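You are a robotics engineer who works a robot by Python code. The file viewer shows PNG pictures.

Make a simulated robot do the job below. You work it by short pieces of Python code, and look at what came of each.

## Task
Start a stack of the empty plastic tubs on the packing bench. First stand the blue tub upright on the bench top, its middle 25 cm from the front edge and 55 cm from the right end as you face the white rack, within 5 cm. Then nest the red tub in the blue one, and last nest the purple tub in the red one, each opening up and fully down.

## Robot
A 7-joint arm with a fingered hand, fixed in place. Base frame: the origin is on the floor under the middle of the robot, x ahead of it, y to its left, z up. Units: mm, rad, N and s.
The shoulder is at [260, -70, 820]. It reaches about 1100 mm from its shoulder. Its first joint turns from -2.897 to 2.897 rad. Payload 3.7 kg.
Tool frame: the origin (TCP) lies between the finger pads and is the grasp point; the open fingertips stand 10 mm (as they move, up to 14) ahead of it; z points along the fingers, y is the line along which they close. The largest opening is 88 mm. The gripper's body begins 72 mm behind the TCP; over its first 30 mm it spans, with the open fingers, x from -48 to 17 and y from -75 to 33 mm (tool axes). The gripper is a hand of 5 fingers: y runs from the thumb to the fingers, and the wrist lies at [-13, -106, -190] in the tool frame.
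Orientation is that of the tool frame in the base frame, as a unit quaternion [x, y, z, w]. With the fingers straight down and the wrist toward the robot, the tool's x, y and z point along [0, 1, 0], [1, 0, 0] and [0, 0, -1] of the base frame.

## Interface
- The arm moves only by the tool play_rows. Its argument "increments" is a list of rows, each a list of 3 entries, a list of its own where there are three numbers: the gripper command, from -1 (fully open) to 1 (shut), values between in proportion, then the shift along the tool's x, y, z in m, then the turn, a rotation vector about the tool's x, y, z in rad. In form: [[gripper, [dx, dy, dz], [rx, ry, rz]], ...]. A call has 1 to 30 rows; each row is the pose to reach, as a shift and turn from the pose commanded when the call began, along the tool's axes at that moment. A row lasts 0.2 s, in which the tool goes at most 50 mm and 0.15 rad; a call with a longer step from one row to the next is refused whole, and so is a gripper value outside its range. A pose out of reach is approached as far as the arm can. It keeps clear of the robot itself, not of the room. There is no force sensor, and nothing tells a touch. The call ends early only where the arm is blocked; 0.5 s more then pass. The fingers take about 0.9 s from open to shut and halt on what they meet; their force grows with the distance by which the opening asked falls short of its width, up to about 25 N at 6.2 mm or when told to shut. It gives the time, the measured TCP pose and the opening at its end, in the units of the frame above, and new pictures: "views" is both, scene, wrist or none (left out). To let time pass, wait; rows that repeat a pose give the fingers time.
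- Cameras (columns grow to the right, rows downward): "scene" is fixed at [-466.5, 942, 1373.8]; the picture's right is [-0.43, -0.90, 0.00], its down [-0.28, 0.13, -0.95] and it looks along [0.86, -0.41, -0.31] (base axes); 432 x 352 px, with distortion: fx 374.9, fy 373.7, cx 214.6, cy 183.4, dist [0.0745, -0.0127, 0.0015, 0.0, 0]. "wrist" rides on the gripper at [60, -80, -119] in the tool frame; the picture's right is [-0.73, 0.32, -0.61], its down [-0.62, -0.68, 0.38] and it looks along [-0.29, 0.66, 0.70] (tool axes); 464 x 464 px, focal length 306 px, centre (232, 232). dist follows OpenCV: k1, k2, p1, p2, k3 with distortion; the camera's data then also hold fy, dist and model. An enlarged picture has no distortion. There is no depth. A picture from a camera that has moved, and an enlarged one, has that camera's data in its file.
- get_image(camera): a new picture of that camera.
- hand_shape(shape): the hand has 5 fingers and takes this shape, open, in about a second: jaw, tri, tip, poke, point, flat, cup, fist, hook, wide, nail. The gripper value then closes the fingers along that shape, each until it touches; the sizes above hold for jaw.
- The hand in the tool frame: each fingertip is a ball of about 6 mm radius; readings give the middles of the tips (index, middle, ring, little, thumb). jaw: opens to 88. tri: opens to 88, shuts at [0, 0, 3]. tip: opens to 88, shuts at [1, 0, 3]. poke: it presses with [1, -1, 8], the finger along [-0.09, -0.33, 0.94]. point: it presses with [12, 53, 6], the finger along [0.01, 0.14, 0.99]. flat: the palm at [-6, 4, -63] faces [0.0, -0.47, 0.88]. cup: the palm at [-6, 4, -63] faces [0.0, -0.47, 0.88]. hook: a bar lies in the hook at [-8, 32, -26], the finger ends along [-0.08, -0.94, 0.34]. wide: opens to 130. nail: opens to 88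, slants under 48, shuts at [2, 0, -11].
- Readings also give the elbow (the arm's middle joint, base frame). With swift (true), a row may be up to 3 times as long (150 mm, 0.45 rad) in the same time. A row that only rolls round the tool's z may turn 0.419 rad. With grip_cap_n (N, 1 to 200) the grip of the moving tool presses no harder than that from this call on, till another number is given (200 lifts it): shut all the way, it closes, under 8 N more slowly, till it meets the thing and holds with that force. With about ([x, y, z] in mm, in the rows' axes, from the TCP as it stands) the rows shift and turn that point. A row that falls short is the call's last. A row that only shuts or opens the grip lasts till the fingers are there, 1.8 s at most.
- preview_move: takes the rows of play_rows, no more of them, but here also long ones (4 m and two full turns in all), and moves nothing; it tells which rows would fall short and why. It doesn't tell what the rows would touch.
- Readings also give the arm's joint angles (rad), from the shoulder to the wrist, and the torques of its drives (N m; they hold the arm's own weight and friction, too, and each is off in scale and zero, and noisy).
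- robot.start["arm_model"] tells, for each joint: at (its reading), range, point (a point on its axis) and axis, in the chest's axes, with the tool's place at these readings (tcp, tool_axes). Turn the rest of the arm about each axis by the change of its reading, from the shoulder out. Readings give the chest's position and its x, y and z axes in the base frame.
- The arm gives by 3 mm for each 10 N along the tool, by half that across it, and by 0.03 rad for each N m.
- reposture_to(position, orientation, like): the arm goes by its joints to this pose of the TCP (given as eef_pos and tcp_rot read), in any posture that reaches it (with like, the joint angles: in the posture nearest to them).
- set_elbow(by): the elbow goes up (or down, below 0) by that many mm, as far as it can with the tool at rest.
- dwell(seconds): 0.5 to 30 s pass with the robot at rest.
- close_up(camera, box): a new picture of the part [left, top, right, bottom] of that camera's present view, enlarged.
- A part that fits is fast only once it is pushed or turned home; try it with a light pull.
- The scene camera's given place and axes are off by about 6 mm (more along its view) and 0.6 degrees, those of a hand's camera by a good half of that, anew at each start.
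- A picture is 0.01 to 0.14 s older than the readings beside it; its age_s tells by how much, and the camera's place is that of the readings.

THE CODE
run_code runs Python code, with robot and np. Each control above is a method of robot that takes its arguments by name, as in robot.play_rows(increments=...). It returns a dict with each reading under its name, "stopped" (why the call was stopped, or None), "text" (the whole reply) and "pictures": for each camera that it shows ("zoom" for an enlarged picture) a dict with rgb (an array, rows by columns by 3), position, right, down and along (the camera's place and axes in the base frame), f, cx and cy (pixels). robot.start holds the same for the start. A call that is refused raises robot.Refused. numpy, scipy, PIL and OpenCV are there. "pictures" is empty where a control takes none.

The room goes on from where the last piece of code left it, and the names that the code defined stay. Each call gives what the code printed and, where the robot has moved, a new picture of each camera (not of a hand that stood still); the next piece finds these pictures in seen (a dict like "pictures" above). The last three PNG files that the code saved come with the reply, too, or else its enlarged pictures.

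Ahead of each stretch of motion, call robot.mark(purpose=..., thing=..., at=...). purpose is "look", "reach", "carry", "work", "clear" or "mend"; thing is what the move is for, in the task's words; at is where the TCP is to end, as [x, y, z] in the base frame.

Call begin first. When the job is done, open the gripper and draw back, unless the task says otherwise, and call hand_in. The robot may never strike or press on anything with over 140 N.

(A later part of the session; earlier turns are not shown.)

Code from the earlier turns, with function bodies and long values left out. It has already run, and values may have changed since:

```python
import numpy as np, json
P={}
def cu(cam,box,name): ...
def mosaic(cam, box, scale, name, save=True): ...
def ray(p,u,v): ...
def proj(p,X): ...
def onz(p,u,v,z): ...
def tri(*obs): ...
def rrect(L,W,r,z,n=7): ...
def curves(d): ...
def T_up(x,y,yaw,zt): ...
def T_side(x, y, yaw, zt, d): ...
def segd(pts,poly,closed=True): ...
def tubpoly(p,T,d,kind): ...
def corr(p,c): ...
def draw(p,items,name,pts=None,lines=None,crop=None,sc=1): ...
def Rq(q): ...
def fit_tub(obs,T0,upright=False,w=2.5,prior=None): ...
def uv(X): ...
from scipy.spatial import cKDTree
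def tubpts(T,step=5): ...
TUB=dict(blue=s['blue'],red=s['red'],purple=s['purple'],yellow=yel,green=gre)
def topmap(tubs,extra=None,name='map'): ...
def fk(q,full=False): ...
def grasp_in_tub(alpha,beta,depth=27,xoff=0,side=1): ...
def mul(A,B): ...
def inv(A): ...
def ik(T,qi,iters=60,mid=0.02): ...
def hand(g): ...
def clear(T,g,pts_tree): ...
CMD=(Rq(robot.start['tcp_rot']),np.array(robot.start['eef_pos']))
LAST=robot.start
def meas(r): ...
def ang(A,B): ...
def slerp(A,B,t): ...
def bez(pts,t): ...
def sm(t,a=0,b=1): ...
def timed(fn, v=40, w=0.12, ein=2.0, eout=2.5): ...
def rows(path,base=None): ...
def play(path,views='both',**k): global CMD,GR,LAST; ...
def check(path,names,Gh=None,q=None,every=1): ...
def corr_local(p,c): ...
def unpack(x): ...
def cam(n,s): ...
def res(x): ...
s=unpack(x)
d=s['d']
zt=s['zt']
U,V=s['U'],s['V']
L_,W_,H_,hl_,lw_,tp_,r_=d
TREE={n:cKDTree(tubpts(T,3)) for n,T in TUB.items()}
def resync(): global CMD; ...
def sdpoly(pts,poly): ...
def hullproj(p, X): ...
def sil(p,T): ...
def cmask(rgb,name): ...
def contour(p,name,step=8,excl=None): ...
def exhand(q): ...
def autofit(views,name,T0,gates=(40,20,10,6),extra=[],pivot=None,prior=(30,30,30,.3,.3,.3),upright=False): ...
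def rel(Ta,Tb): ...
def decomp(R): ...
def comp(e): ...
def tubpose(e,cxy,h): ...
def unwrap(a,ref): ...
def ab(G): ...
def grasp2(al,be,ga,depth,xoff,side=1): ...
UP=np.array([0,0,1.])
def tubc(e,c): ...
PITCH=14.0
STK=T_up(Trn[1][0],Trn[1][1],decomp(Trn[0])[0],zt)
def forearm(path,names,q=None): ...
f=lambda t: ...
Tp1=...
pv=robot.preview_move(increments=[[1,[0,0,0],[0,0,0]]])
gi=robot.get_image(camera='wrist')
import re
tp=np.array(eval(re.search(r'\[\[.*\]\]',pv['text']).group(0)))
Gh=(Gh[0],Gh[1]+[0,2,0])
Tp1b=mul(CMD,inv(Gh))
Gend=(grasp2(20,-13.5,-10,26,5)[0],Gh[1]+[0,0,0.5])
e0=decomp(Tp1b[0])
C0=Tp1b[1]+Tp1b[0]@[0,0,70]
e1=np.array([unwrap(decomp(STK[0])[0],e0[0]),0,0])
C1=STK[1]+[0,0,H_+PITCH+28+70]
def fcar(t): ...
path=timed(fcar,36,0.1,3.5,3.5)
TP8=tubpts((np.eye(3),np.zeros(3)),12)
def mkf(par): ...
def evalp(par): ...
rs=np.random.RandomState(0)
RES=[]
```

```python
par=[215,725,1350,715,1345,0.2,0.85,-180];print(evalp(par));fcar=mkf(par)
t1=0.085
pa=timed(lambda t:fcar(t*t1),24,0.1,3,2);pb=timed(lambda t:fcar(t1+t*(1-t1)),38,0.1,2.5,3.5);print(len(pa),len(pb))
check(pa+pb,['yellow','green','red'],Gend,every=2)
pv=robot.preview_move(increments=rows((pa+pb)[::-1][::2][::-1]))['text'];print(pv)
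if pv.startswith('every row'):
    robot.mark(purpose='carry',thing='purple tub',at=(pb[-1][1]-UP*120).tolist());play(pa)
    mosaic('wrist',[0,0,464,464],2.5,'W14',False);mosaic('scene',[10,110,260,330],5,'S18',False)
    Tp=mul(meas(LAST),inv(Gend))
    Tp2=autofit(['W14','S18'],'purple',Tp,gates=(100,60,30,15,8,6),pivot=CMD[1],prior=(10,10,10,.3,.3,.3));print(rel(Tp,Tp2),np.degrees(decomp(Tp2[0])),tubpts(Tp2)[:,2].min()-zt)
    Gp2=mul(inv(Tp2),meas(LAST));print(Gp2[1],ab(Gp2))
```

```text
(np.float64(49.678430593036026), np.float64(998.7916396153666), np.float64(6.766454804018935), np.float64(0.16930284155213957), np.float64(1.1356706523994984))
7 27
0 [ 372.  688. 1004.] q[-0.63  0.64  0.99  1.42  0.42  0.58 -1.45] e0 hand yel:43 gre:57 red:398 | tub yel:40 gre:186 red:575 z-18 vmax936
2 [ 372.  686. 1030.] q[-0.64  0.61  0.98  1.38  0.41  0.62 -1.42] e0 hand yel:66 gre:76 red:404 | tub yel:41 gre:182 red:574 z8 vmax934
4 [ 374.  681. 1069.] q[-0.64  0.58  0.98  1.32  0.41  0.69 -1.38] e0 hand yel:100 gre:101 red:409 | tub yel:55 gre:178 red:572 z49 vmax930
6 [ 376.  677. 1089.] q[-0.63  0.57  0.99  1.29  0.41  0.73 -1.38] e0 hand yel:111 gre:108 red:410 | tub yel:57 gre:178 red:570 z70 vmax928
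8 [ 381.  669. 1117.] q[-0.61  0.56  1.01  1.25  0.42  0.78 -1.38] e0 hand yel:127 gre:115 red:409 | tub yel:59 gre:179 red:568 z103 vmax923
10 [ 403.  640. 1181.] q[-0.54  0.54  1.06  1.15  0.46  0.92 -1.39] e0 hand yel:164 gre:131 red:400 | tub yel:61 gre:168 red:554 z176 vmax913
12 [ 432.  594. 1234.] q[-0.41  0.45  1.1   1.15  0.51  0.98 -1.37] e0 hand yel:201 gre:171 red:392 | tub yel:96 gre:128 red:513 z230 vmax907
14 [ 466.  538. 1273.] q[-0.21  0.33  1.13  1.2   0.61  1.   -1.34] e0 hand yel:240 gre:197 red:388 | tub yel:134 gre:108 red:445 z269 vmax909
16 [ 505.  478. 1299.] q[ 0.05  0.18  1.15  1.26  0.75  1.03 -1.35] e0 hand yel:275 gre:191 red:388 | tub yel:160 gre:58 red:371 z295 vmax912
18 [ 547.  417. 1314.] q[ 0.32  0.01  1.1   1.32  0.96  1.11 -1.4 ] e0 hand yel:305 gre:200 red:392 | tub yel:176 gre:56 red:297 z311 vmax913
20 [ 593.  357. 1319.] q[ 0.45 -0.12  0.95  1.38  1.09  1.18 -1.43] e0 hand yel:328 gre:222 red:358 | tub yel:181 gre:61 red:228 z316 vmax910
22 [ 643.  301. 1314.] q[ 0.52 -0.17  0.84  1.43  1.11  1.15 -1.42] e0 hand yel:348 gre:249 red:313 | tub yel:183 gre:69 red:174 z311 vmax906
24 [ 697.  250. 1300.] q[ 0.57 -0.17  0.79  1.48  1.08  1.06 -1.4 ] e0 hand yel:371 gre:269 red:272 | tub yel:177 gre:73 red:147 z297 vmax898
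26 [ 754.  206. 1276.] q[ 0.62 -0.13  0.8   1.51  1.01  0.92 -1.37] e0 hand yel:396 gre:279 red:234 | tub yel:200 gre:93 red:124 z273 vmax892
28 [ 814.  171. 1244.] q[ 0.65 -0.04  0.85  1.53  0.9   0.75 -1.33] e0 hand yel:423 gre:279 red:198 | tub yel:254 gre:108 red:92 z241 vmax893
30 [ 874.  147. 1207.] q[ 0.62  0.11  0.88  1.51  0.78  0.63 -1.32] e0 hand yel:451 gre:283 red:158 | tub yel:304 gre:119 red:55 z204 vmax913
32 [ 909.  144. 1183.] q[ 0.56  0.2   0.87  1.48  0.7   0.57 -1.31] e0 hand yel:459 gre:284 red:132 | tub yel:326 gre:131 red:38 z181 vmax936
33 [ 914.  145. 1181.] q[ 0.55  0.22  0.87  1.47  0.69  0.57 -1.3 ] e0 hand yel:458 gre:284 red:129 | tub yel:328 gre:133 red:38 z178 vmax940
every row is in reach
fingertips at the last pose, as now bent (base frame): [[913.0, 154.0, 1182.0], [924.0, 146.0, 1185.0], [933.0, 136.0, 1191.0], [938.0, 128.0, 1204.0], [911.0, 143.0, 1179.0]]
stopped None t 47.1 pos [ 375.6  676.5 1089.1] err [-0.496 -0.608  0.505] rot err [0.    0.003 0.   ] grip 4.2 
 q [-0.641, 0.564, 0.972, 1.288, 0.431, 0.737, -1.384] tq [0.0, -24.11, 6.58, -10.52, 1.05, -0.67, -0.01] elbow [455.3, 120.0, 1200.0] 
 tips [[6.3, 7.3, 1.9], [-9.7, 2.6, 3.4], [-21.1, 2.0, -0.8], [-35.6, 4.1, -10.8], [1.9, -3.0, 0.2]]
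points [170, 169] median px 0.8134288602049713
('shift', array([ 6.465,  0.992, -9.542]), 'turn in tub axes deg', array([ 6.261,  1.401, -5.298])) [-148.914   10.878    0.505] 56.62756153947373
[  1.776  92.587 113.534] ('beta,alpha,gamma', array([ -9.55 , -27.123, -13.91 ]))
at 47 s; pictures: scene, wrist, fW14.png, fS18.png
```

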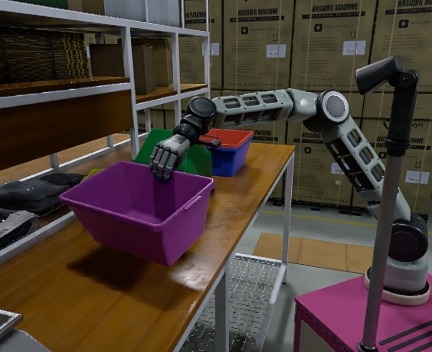

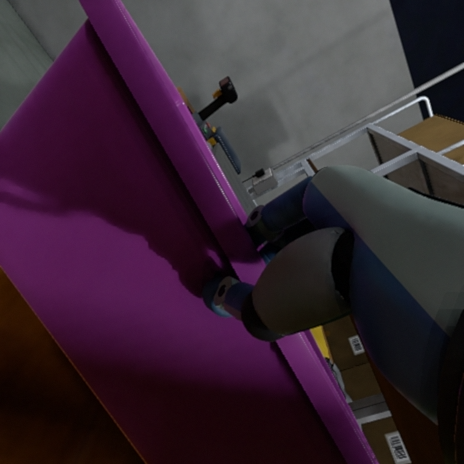

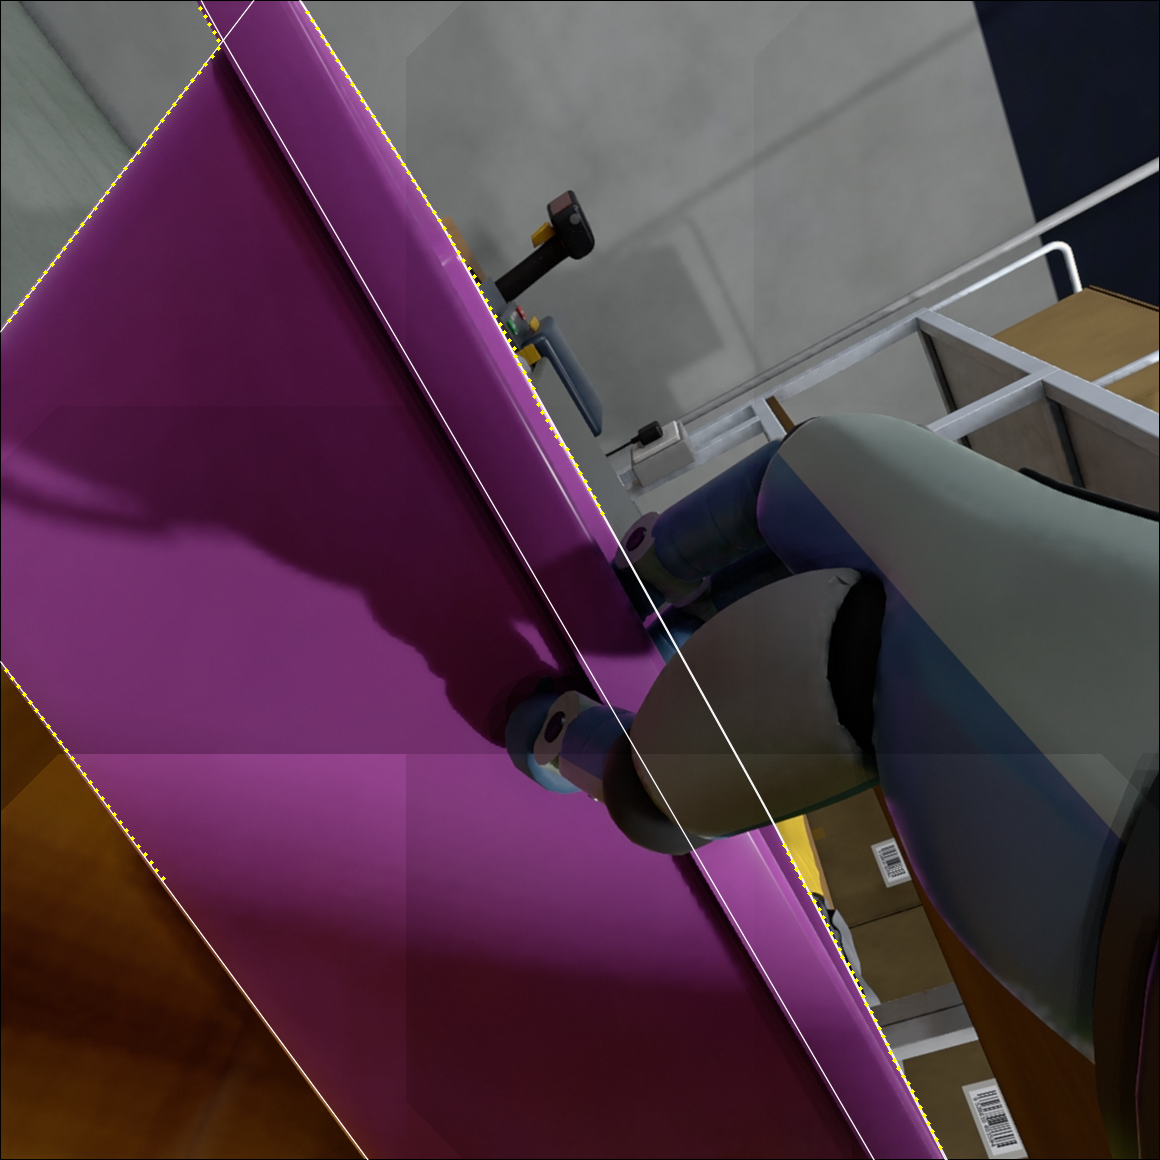

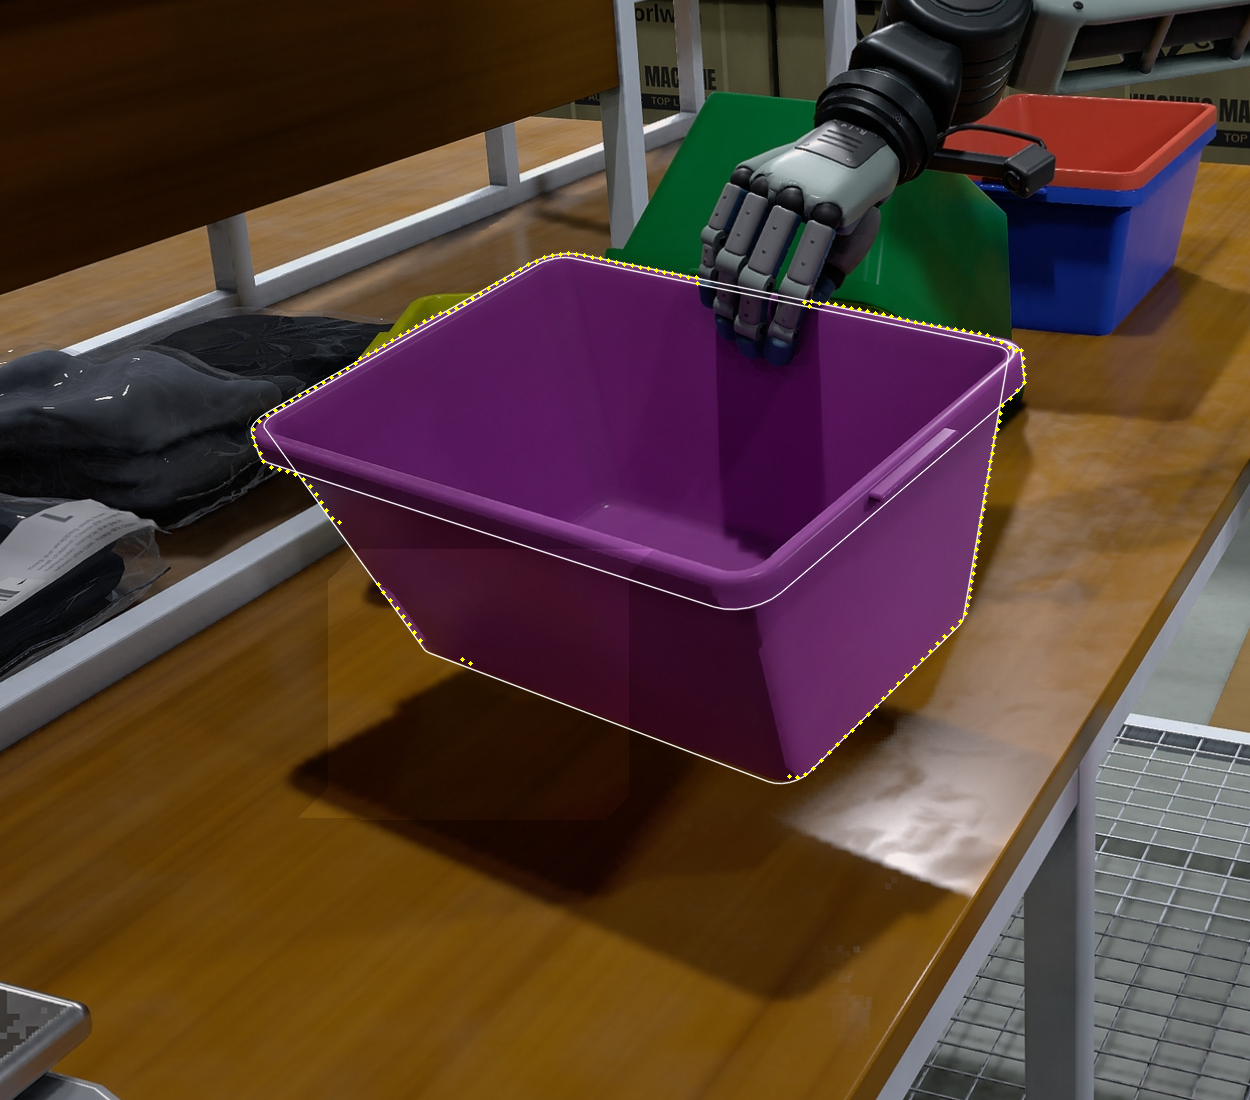

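```python
resync()
Gh=mul(inv(Tp2),CMD);Gend=Gh
e0=decomp(Tp2[0]);C0=Tp2[1]+Tp2[0]@[0,0,70]
e1=np.array([unwrap(decomp(STK[0])[0],e0[0]),0,0]);C1=STK[1]+[0,0,H_+PITCH+34+70]
def fcar(t):
    k=.6*sm(t,.12,.85)+.4*np.clip((t-.12)/.73,0,1);kt=sm(t,.55,1)
    c=bez([C0,C0+UP*165-V*15+U*10,U*-130+V*715+UP*1345,U*310+V*715+UP*1345,C1-U*30-V*60+UP*40,C1],t)
    R,p=mul(tubc(e0+(e1-e0)*[k,kt,kt],c),Gh);return R,p,1
path=timed(fcar,36,0.1,4,4);print(len(path))
check(path,['yellow','green','red'],Gh,every=2)
mins=[min(TREE[n].query(tubpts(mul(a[:2],inv(Gh)),8))[0].min() for n in('green','yellow')) for a in path]
pv=robot.preview_move(increments=rows(path))['text'];print(pv,min(mins))
if pv.startswith('every row') and min(mins)>38:
    robot.mark(purpose='carry',thing='purple tub',at=(path[-1][1]-UP*130).tolist());play(path)
    mosaic('wrist',[0,0,464,464],2.5,'W15',False);mosaic('scene',[150,60,300,230],6,'S19',False)
    Tp=mul(meas(LAST),inv(Gp2))
    Tp3=autofit(['W15','S19'],'purple',Tp,gates=(80,40,20,10,6),pivot=CMD[1],prior=(10,10,10,.3,.3,.3));print(rel(Tp,Tp3),np.degrees(decomp(Tp3[0])),Tp3[1]-STK[1])
    Gp3=mul(inv(Tp3),meas(LAST));print(Gp3[1],ab(Gp3))
    draw(cam('S19',s),[(TUB['red'],d),(TUB['green'],d)],'oS19')
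```

```text
31
0 [ 376.  676. 1093.] q[-0.64  0.56  0.97  1.28  0.43  0.74 -1.38] e0 hand yel:114 gre:112 red:411 | tub yel:48 gre:173 red:565 z61 vmax936
2 [ 377.  670. 1128.] q[-0.65  0.54  0.96  1.22  0.42  0.81 -1.33] e0 hand yel:138 gre:129 red:421 | tub yel:48 gre:173 red:565 z95 vmax932
4 [ 389.  647. 1188.] q[-0.64  0.49  0.95  1.12  0.41  0.93 -1.27] e0 hand yel:177 gre:161 red:431 | tub yel:56 gre:151 red:546 z155 vmax925
6 [ 409.  606. 1241.] q[-0.56  0.4   0.94  1.1   0.44  0.98 -1.19] e0 hand yel:214 gre:205 red:436 | tub yel:94 gre:120 red:501 z208 vmax922
8 [ 437.  557. 1281.] q[-0.43  0.29  0.94  1.12  0.5   1.01 -1.15] e0 hand yel:249 gre:229 red:437 | tub yel:117 gre:109 red:445 z248 vmax920
10 [ 472.  503. 1310.] q[-0.26  0.17  0.92  1.16  0.6   1.05 -1.14] e0 hand yel:283 gre:220 red:437 | tub yel:143 gre:72 red:384 z277 vmax918
12 [ 511.  448. 1328.] q[-0.1   0.07  0.86  1.2   0.71  1.09 -1.15] e0 hand yel:313 gre:218 red:437 | tub yel:161 gre:59 red:325 z296 vmax915
14 [ 554.  394. 1338.] q[ 0.02 -0.02  0.77  1.24  0.8   1.14 -1.17] e0 hand yel:336 gre:227 red:407 | tub yel:172 gre:52 red:268 z306 vmax911
16 [ 600.  342. 1340.] q[ 0.1  -0.06  0.68  1.27  0.84  1.15 -1.18] e0 hand yel:351 gre:246 red:366 | tub yel:178 gre:61 red:219 z307 vmax907
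18 [ 650.  293. 1333.] q[ 0.16 -0.08  0.6   1.31  0.85  1.13 -1.2 ] e0 hand yel:367 gre:267 red:326 | tub yel:180 gre:71 red:178 z302 vmax902
20 [ 700.  248. 1318.] q[ 0.21 -0.08  0.54  1.36  0.87  1.07 -1.23] e0 hand yel:386 gre:284 red:288 | tub yel:177 gre:75 red:142 z290 vmax896
22 [ 752.  207. 1295.] q[ 0.25 -0.06  0.5   1.42  0.91  0.97 -1.29] e0 hand yel:407 gre:292 red:252 | tub yel:201 gre:93 red:123 z272 vmax893
24 [ 805.  173. 1264.] q[ 0.27 -0.02  0.47  1.49  0.97  0.85 -1.39] e0 hand yel:429 gre:292 red:218 | tub yel:245 gre:108 red:98 z248 vmax895
26 [ 858.  148. 1227.] q[ 0.29  0.06  0.45  1.52  1.07  0.76 -1.54] e0 hand yel:451 gre:291 red:178 | tub yel:294 gre:117 red:69 z218 vmax907
28 [ 900.  138. 1196.] q[ 0.29  0.14  0.46  1.52  1.14  0.72 -1.66] e0 hand yel:466 gre:292 red:145 | tub yel:322 gre:131 red:46 z193 vmax929
30 [ 914.  140. 1187.] q[ 0.29  0.18  0.47  1.5   1.15  0.7  -1.68] e0 hand yel:468 gre:291 red:134 | tub yel:329 gre:135 red:43 z184 vmax940
Traceback (most recent call last):
  File "code37", line 13, in <module>
    pv=robot.preview_move(increments=rows(path))['text'];print(pv,min(mins))
       ~~~~~~~~~~~~~~~~~~^^^^^^^^^^^^^^^^^^^^^^^
Refused: the rows must be a list of 1 to 30 entries
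at 47 s; pictures: none, as the robot has not moved
```

```python
path=timed(fcar,37.5,0.1,4,4);print(len(path))
pv=robot.preview_move(increments=rows(path))['text'];print(pv,min(mins))
if pv.startswith('every row') and min(mins)>38:
    robot.mark(purpose='carry',thing='purple tub',at=(path[-1][1]-UP*130).tolist());play(path)
    mosaic('wrist',[0,0,464,464],2.5,'W15',False);mosaic('scene',[150,60,300,230],6,'S19',False)
    Tp=mul(meas(LAST),inv(Gp2))
    Tp3=autofit(['W15','S19'],'purple',Tp,gates=(80,40,20,10,6),pivot=CMD[1],prior=(10,10,10,.3,.3,.3));print(rel(Tp,Tp3),np.degrees(decomp(Tp3[0])),Tp3[1]-STK[1])
    Gp3=mul(inv(Tp3),meas(LAST));print(Gp3[1],ab(Gp3))
    draw(cam('S19',s),[(TUB['red'],d),(TUB['green'],d)],'oS19')
```

```text
29
every row is in reach
fingertips at the last pose, as now bent (base frame): [[912.0, 151.0, 1187.0], [923.0, 140.0, 1189.0], [931.0, 131.0, 1195.0], [937.0, 122.0, 1208.0], [911.0, 141.0, 1184.0]] 44.17029848071902
stopped None t 54.0 pos [ 913.9  140.7 1185.3] err [ 0.141  0.532 -1.227] rot err [-0.001  0.002 -0.001] grip 3.9 
 q [0.243, 0.169, 0.415, 1.504, 1.159, 0.71, -1.689] tq [0.55, -17.42, 1.52, -11.7, 1.27, -0.34, -0.09] elbow [377.2, -80.0, 1272.3] 
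 tips [[2.6, 5.9, 2.1], [-9.2, 1.6, 3.2], [-21.5, 1.1, -0.3], [-35.1, 3.5, -11.5], [-0.8, -3.7, 0.4]]
points [209, 126] median px 0.7519534497120895
('shift', array([-1.86 , -3.542,  1.815]), 'turn in tub axes deg', array([-0.094, -1.373, -0.857])) [134.907  -0.117  -1.366] [ -2.826  -1.661 184.357]
[  2.588  88.726 111.796] ('beta,alpha,gamma', array([-10.17 , -27.22 , -15.148]))
at 54 s; pictures: scene, wrist, fW15.png, fS19.png, oS19.png
```

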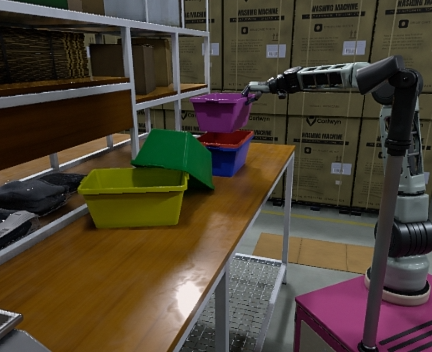

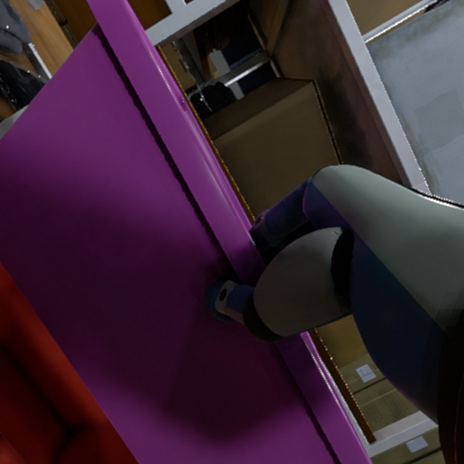

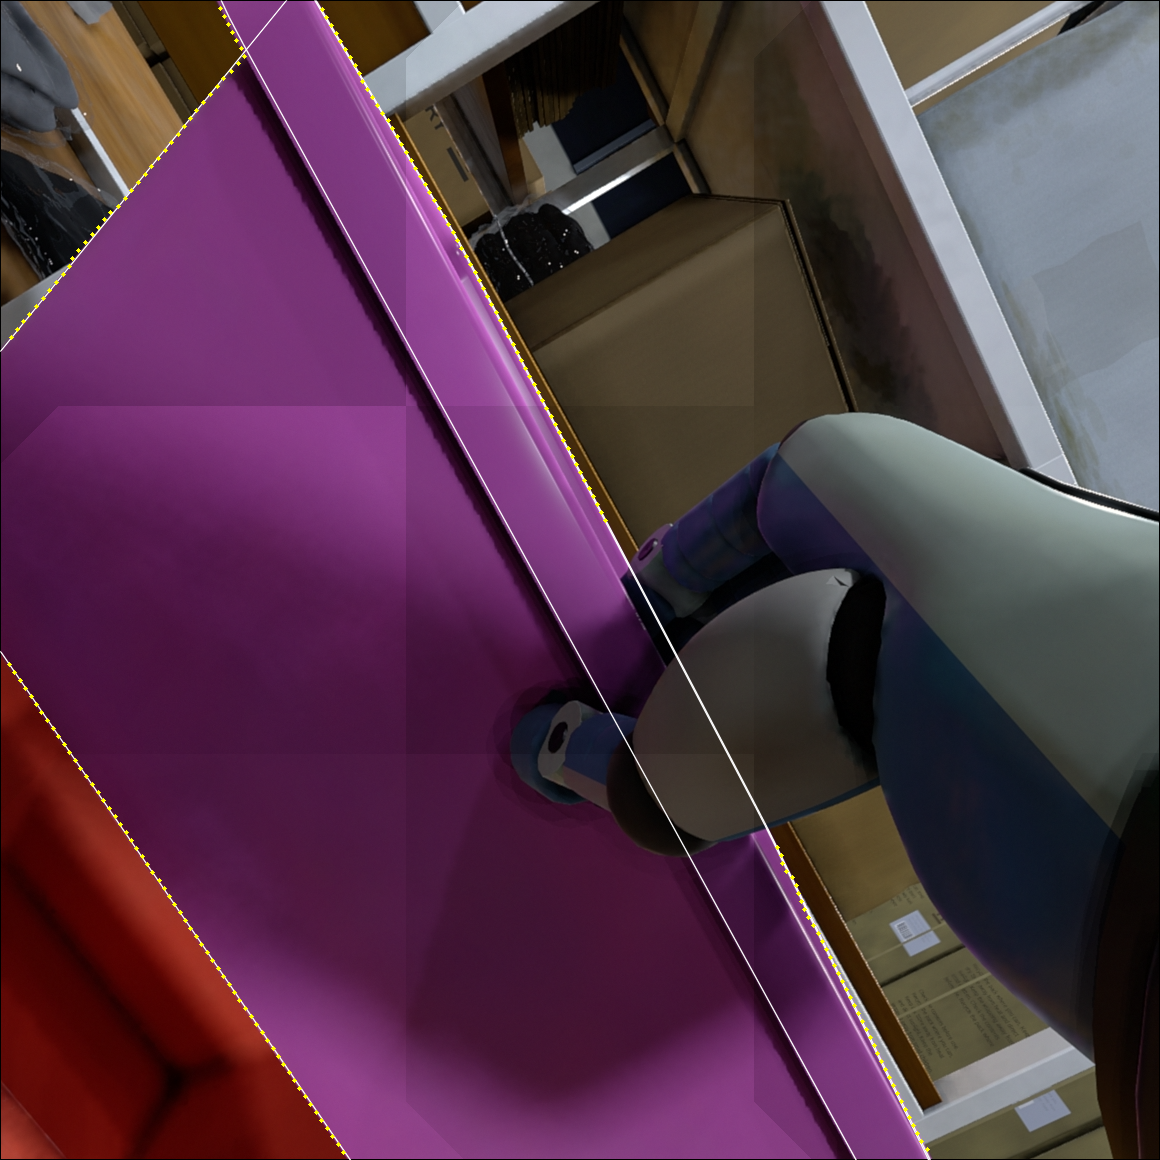

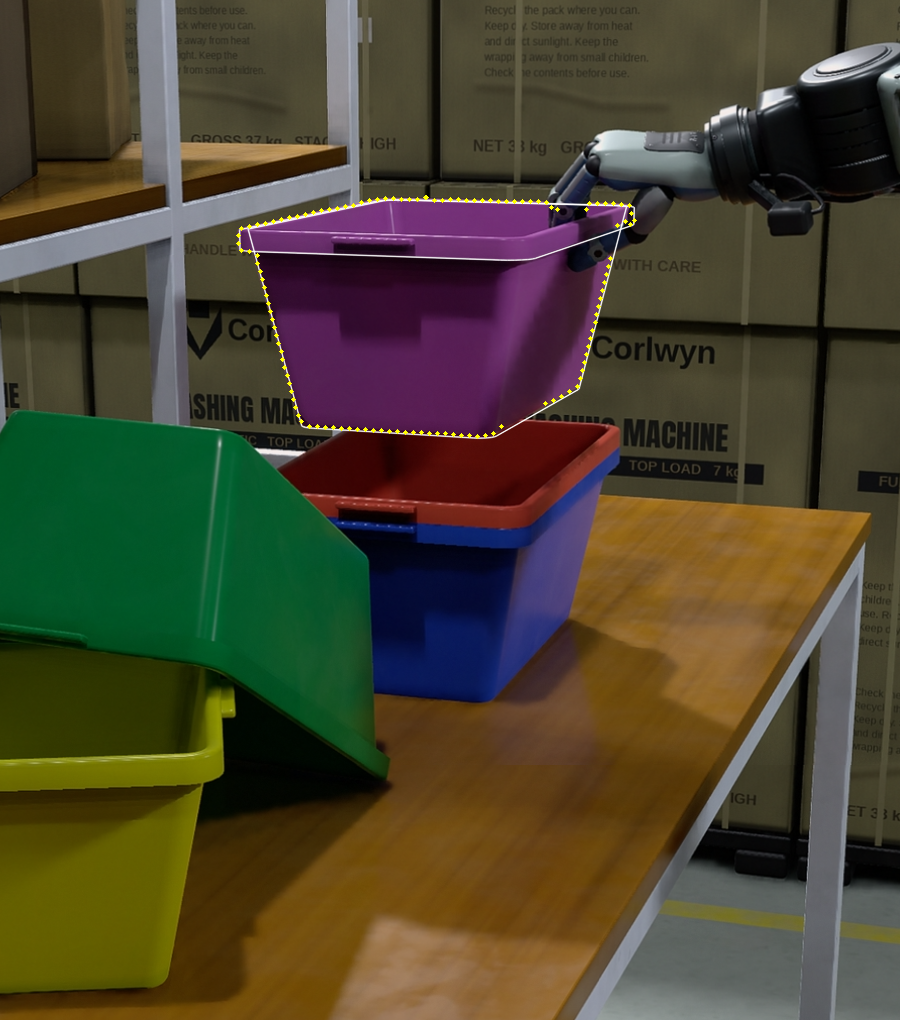

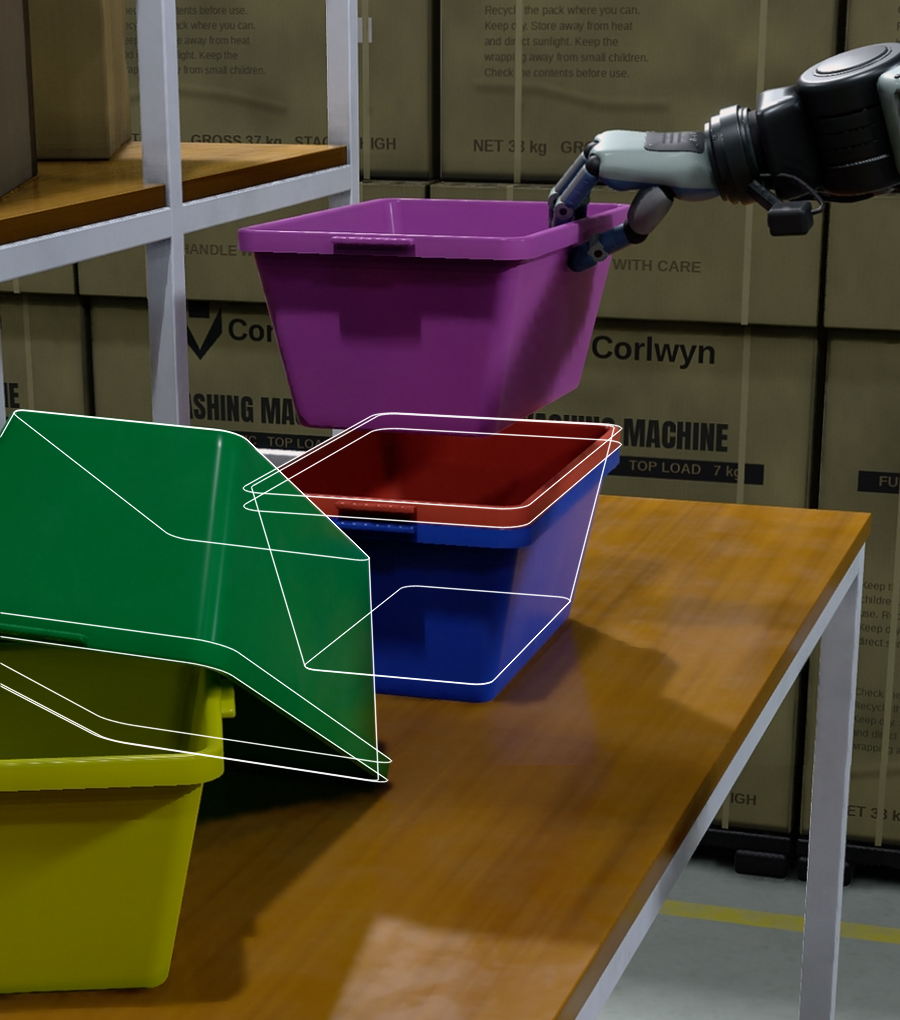

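```python
resync()
Gh=mul(inv(Tp3),CMD)
th=Gp3[0]@np.array(LAST['fingertips'][4])+Gp3[1];print('thumb in tub',th)
hend=H_-th[2]+8+4;print(hend)
e0=decomp(Tp3[0]);e1=np.array([unwrap(decomp(STK[0])[0]+0.007,e0[0]),0,0]);B0_=Tp3[1];B1=STK[1]+UP*(hend+PITCH)+V*1.0
def f(t):
    k=1-(1-min(1,t/0.5))**2
    b=B0_+(B1-B0_)*[k,k,t]
    R,p=mul((comp(e0+(e1-e0)*k),b),Gh);return R,p,1
path=timed(f,lambda t:20-9*sm(t,.5,.9),0.05,2,3);print(len(path))
check(path,['red'],Gh)
pv=robot.preview_move(increments=rows(path))['text'];print(pv)
if pv.startswith('every row'):
    robot.mark(purpose='carry',thing='purple tub',at=path[-1][1].tolist())
    r=play(path)
    mosaic('wrist',[0,0,464,464],2.5,'W16');mosaic('scene',[180,100,280,190],6,'S20',False)
    draw(cam('S20',s),[],'S20',sc=2)
```

```text
thumb in tub [  0.542  91.187 109.735]
37.95930715723625
11
0 [ 914.  141. 1181.] q[ 0.25  0.17  0.42  1.51  1.17  0.71 -1.71] e0 hand red:128 | tub red:36 z177 vmax936
1 [ 915.  142. 1166.] q[ 0.25  0.18  0.43  1.54  1.2   0.7  -1.77] e0 hand red:114 | tub red:29 z164 vmax939
2 [ 916.  143. 1147.] q[ 0.26  0.19  0.44  1.58  1.24  0.68 -1.84] e0 hand red:95 | tub red:24 z146 vmax941
3 [ 917.  144. 1129.] q[ 0.27  0.19  0.45  1.62  1.29  0.67 -1.91] e0 hand red:76 | tub red:20 z127 vmax942
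4 [ 917.  144. 1110.] q[ 0.28  0.2   0.46  1.65  1.34  0.66 -1.97] e0 hand red:58 | tub red:16 z109 vmax942
5 [ 917.  144. 1093.] q[ 0.29  0.21  0.47  1.69  1.38  0.65 -2.04] e0 hand red:41 | tub red:13 z92 vmax942
6 [ 917.  144. 1080.] q[ 0.29  0.22  0.48  1.71  1.42  0.64 -2.09] e0 hand red:28 | tub red:10 z79 vmax942
7 [ 917.  144. 1069.] q[ 0.3   0.22  0.48  1.73  1.45  0.63 -2.13] e0 hand red:17 | tub red:8 z68 vmax942
8 [ 917.  144. 1060.] q[ 0.3   0.23  0.49  1.75  1.47  0.63 -2.16] e0 hand red:9 | tub red:6 z59 vmax942
9 [ 917.  144. 1055.] q[ 0.3   0.23  0.49  1.75  1.48  0.63 -2.18] e0 hand red:4 | tub red:5 z54 vmax942
10 [ 917.  144. 1053.] q[ 0.31  0.24  0.5   1.76  1.49  0.63 -2.19] e0 hand red:2 | tub red:4 z52 vmax942
every row is in reach
fingertips at the last pose, as now bent (base frame): [[918.0, 152.0, 1055.0], [926.0, 143.0, 1056.0], [935.0, 134.0, 1062.0], [940.0, 125.0, 1076.0], [916.0, 142.0, 1052.0]]
stopped None t 56.4 pos [ 916.7  145.9 1053.3] err [-0.313  2.137  0.246] rot err [-0.001 -0.001 -0.002] grip 3.8 
 q [0.281, 0.229, 0.471, 1.756, 1.496, 0.632, -2.185] tq [-0.48, -18.7, 2.16, -11.35, 1.03, 0.39, -0.02] elbow [399.5, -93.4, 1266.0] 
 tips [[2.6, 5.9, 2.1], [-8.6, 2.2, 2.0], [-23.3, 2.1, -0.2], [-36.1, 3.7, -10.7], [0.3, -5.0, 0.0]]
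at 56 s; pictures: scene, wrist, W16.png, S20.png
```

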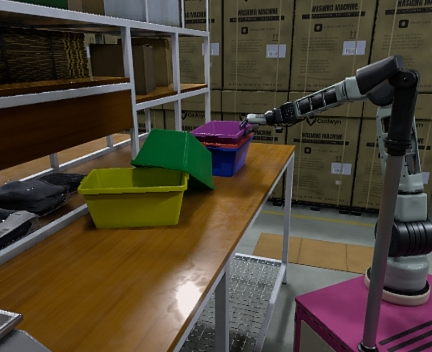

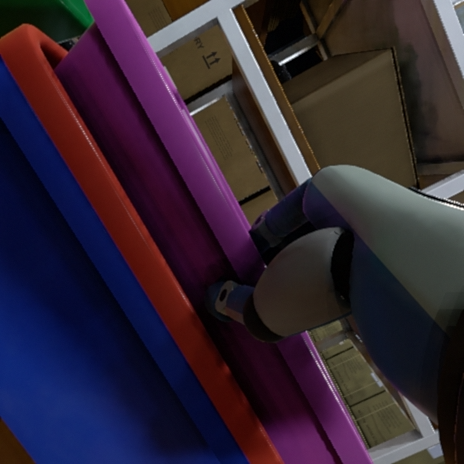

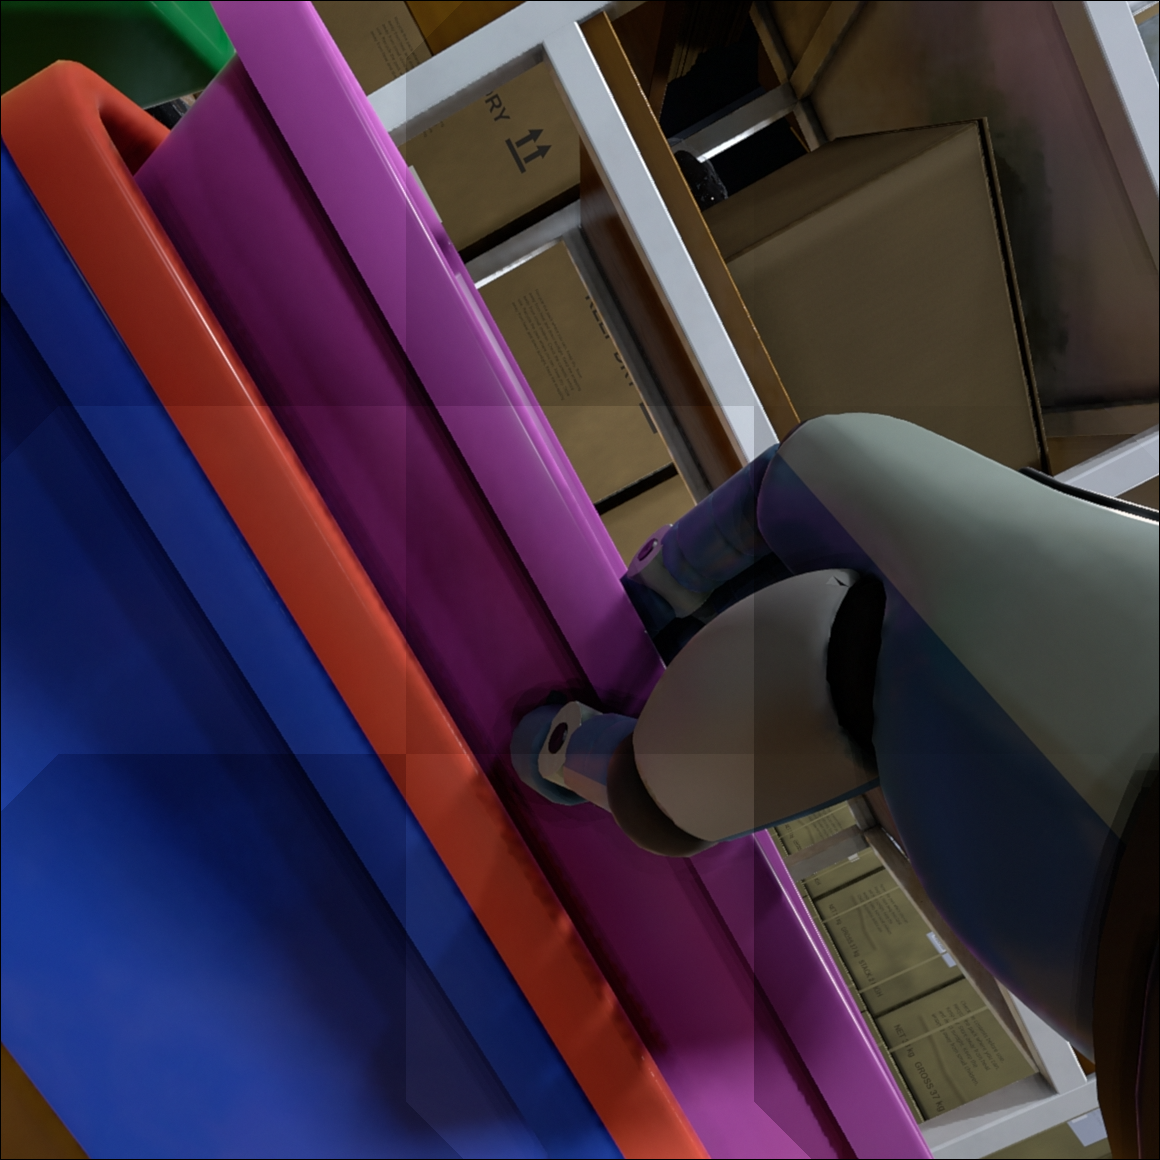

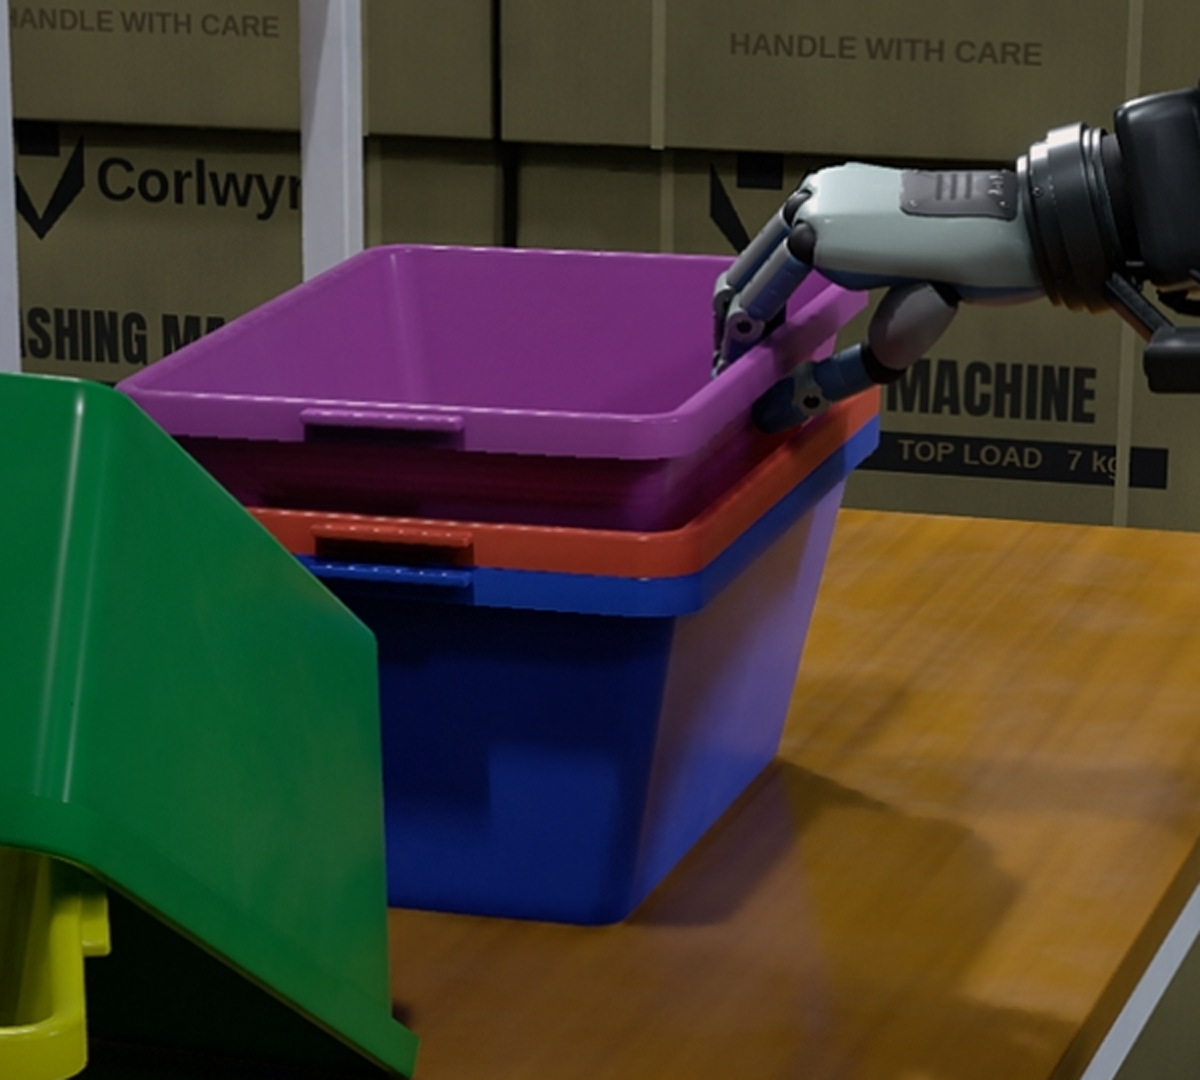

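```python
resync();A=CMD
out=STK[0][:,1]
offs=[(0.65,3,2),(0.25,6,3),(-0.15,10,4),(-0.5,22,5),(-0.85,42,9),(-1,66,22),(-1,88,48),(-1,103,78),(-1,110,100),(-1,112,108)]
p1=[(A[0],A[1]+UP*a+out*b,g) for g,a,b in offs]
TUB['purple']=(STK[0],STK[1]+UP*2*PITCH);TREE['purple']=cKDTree(tubpts(TUB['purple'],3))
check(p1,['red','purple'])
pv=robot.preview_move(increments=rows(p1))['text'];print(pv)
if pv.startswith('every row'):
    robot.mark(purpose='clear',thing='purple tub',at=p1[-1][1].tolist());play(p1)
    mosaic('wrist',[0,0,464,464],2.5,'W17');mosaic('scene',[180,100,280,190],6,'S21',False);draw(cam('S21',s),[],'S21',sc=2)
```

```text
0 [ 915.  144. 1056.] q[ 0.28  0.23  0.47  1.76  1.49  0.63 -2.18] e0 hand red:1 pur:-4
1 [ 915.  144. 1059.] q[ 0.29  0.22  0.47  1.75  1.48  0.64 -2.17] e0 hand red:1 pur:-3
2 [ 914.  143. 1063.] q[ 0.29  0.22  0.47  1.75  1.47  0.64 -2.15] e0 hand red:6 pur:5
3 [ 913.  142. 1075.] q[ 0.29  0.21  0.47  1.73  1.44  0.65 -2.11] e0 hand red:17 pur:12
4 [ 910.  139. 1095.] q[ 0.29  0.19  0.46  1.7   1.39  0.66 -2.04] e0 hand red:35 pur:26
5 [ 901.  130. 1119.] q[ 0.31  0.16  0.45  1.68  1.34  0.7  -1.97] e0 hand red:62 pur:52
6 [ 883.  112. 1141.] q[ 0.34  0.11  0.43  1.69  1.32  0.76 -1.92] e0 hand red:96 pur:86
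7 [ 862.   90. 1156.] q[ 0.38  0.05  0.41  1.71  1.32  0.83 -1.91] e0 hand red:128 pur:119
8 [ 847.   74. 1163.] q[ 0.4   0.02  0.39  1.73  1.33  0.88 -1.91] e0 hand red:149 pur:136
9 [ 841.   69. 1165.] q[ 0.41  0.    0.38  1.74  1.33  0.9  -1.91] e0 hand red:153 pur:140
every row is in reach
fingertips at the last pose, as now bent (base frame): [[842.0, 74.0, 1167.0], [850.0, 65.0, 1169.0], [860.0, 57.0, 1175.0], [865.0, 48.0, 1189.0], [840.0, 63.0, 1164.0]]
stopped None t 58.8 pos [ 841.2   68.5 1165.8] err [-0.096 -0.081  0.5  ] rot err [-0.004  0.002  0.001] grip 83.4 
 q [0.387, 0.0, 0.356, 1.733, 1.33, 0.901, -1.901] tq [-0.06, -10.92, 0.19, -10.46, 0.79, -0.04, 0.03] elbow [301.3, -71.8, 1285.6] 
 tips [[4.4, 50.5, 1.3], [-8.8, 49.3, 2.5], [-23.3, 51.4, -0.4], [-35.9, 48.1, -15.7], [0.1, -50.0, 1.2]]
at 59 s; pictures: scene, wrist, W17.png, S21.png
```

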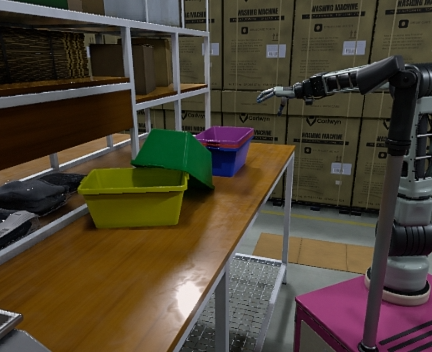

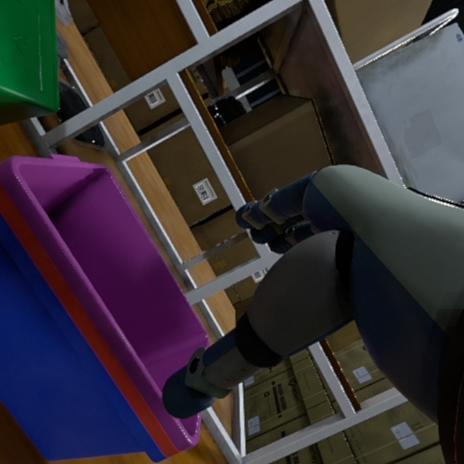

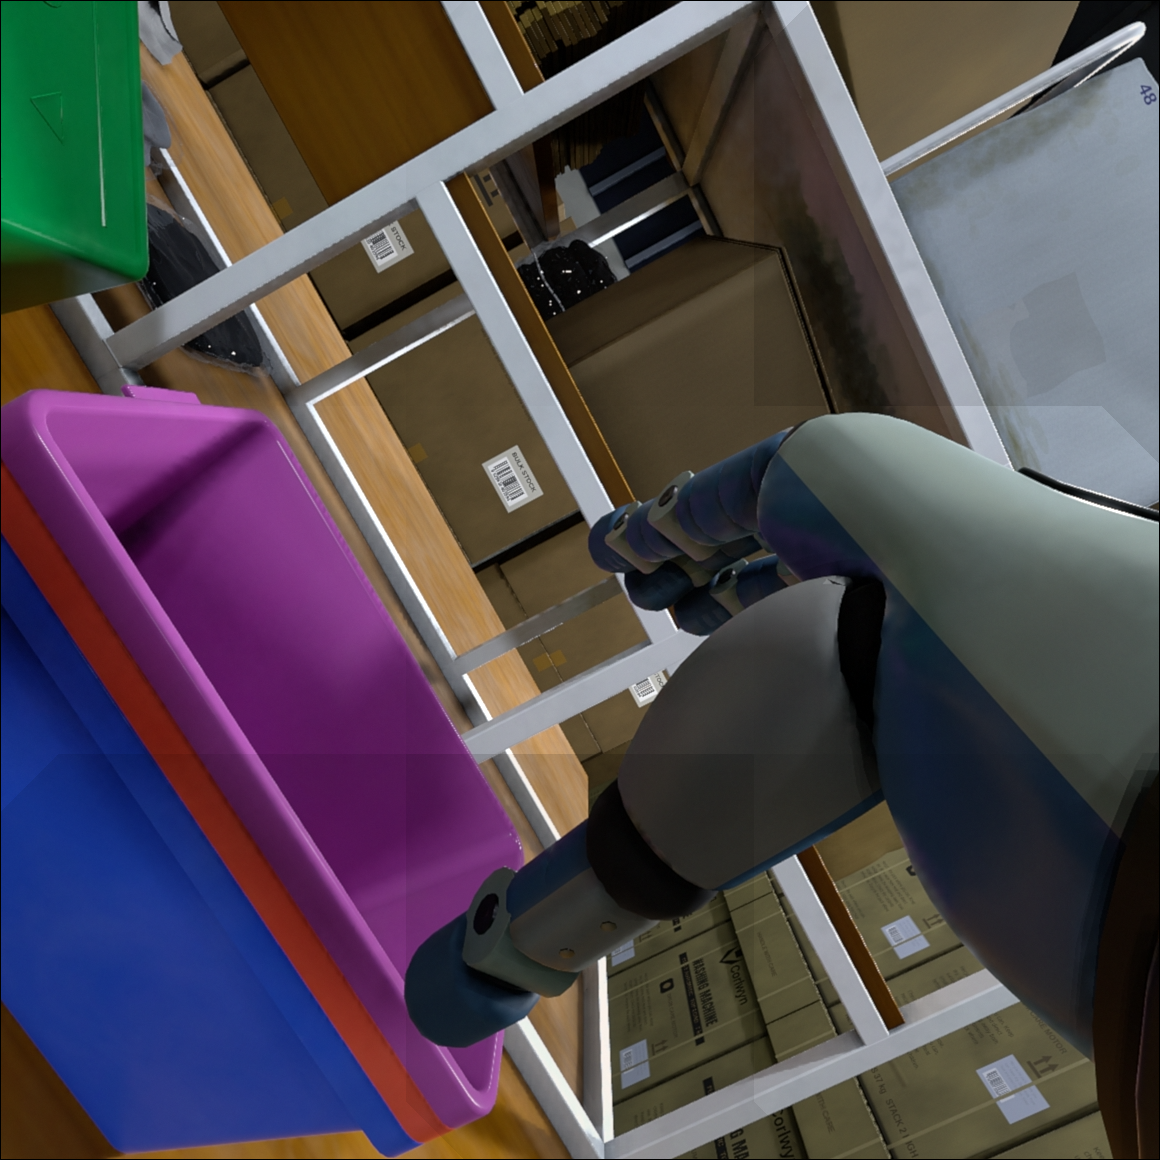

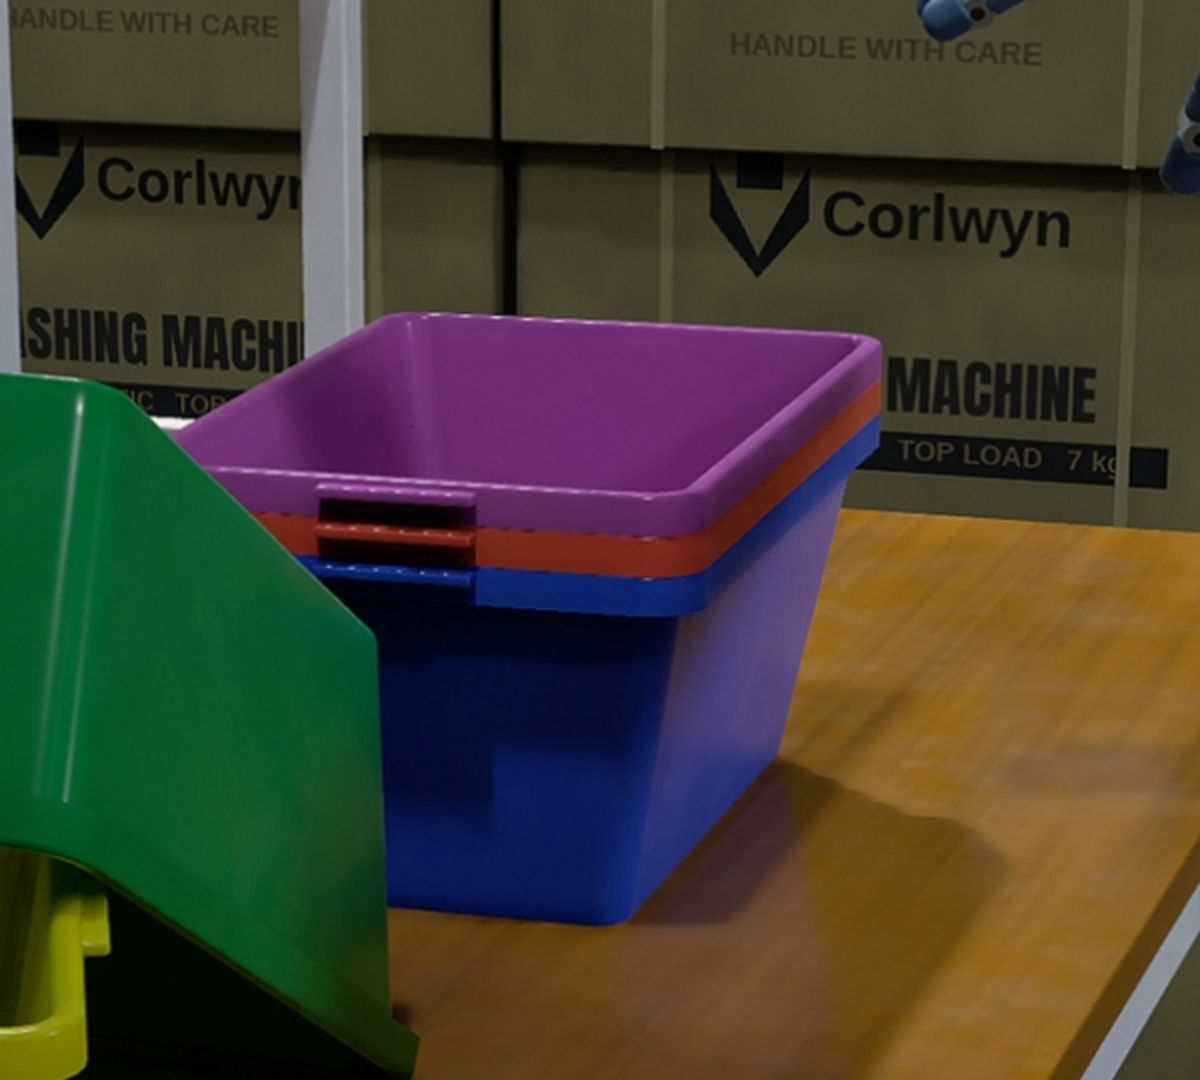

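```python
Tf=autofit(['W17','S21'],'blue',STK,gates=(15,8,6),upright=True,prior=(6,6,6,.03,.03,.03))
print('front',Tf[1]@V-s['vf'],'right end',s['ue']-Tf[1]@U)
Tfp=autofit(['W17','S21'],'purple',(Tf[0],Tf[1]+UP*28),gates=(15,8,6));print('purple over blue',Tfp[1]-Tf[1],np.degrees(decomp(Tfp[0])))
c17=cam('W17',s);print('right end seen by wrist',uv(onz(c17,503,1045,zt)),uv(onz(c17,590,1155,zt)),s['ue'])
mosaic('scene',[0,100,310,352],4,'S22',False)
draw(cam('S22',s),[(TUB['yellow'],d),(TUB['green'],d)],'S22',lines=[s['front'],s['end']])
```

```text
points [57, 29] median px 1.018748575514619
front 243.64931187598597 right end 552.6453679691388
points [99, 51] median px 0.593747923824749
purple over blue [ 1.199 -1.676 25.722] [136.157  -0.284   0.253]
right end seen by wrist [[ 924.465 1099.882  889.299]] [[1091.491 1133.303  889.299]] 1098.8569013418335
at 59 s; pictures: fW17.png, fS21.png, S22.png
```

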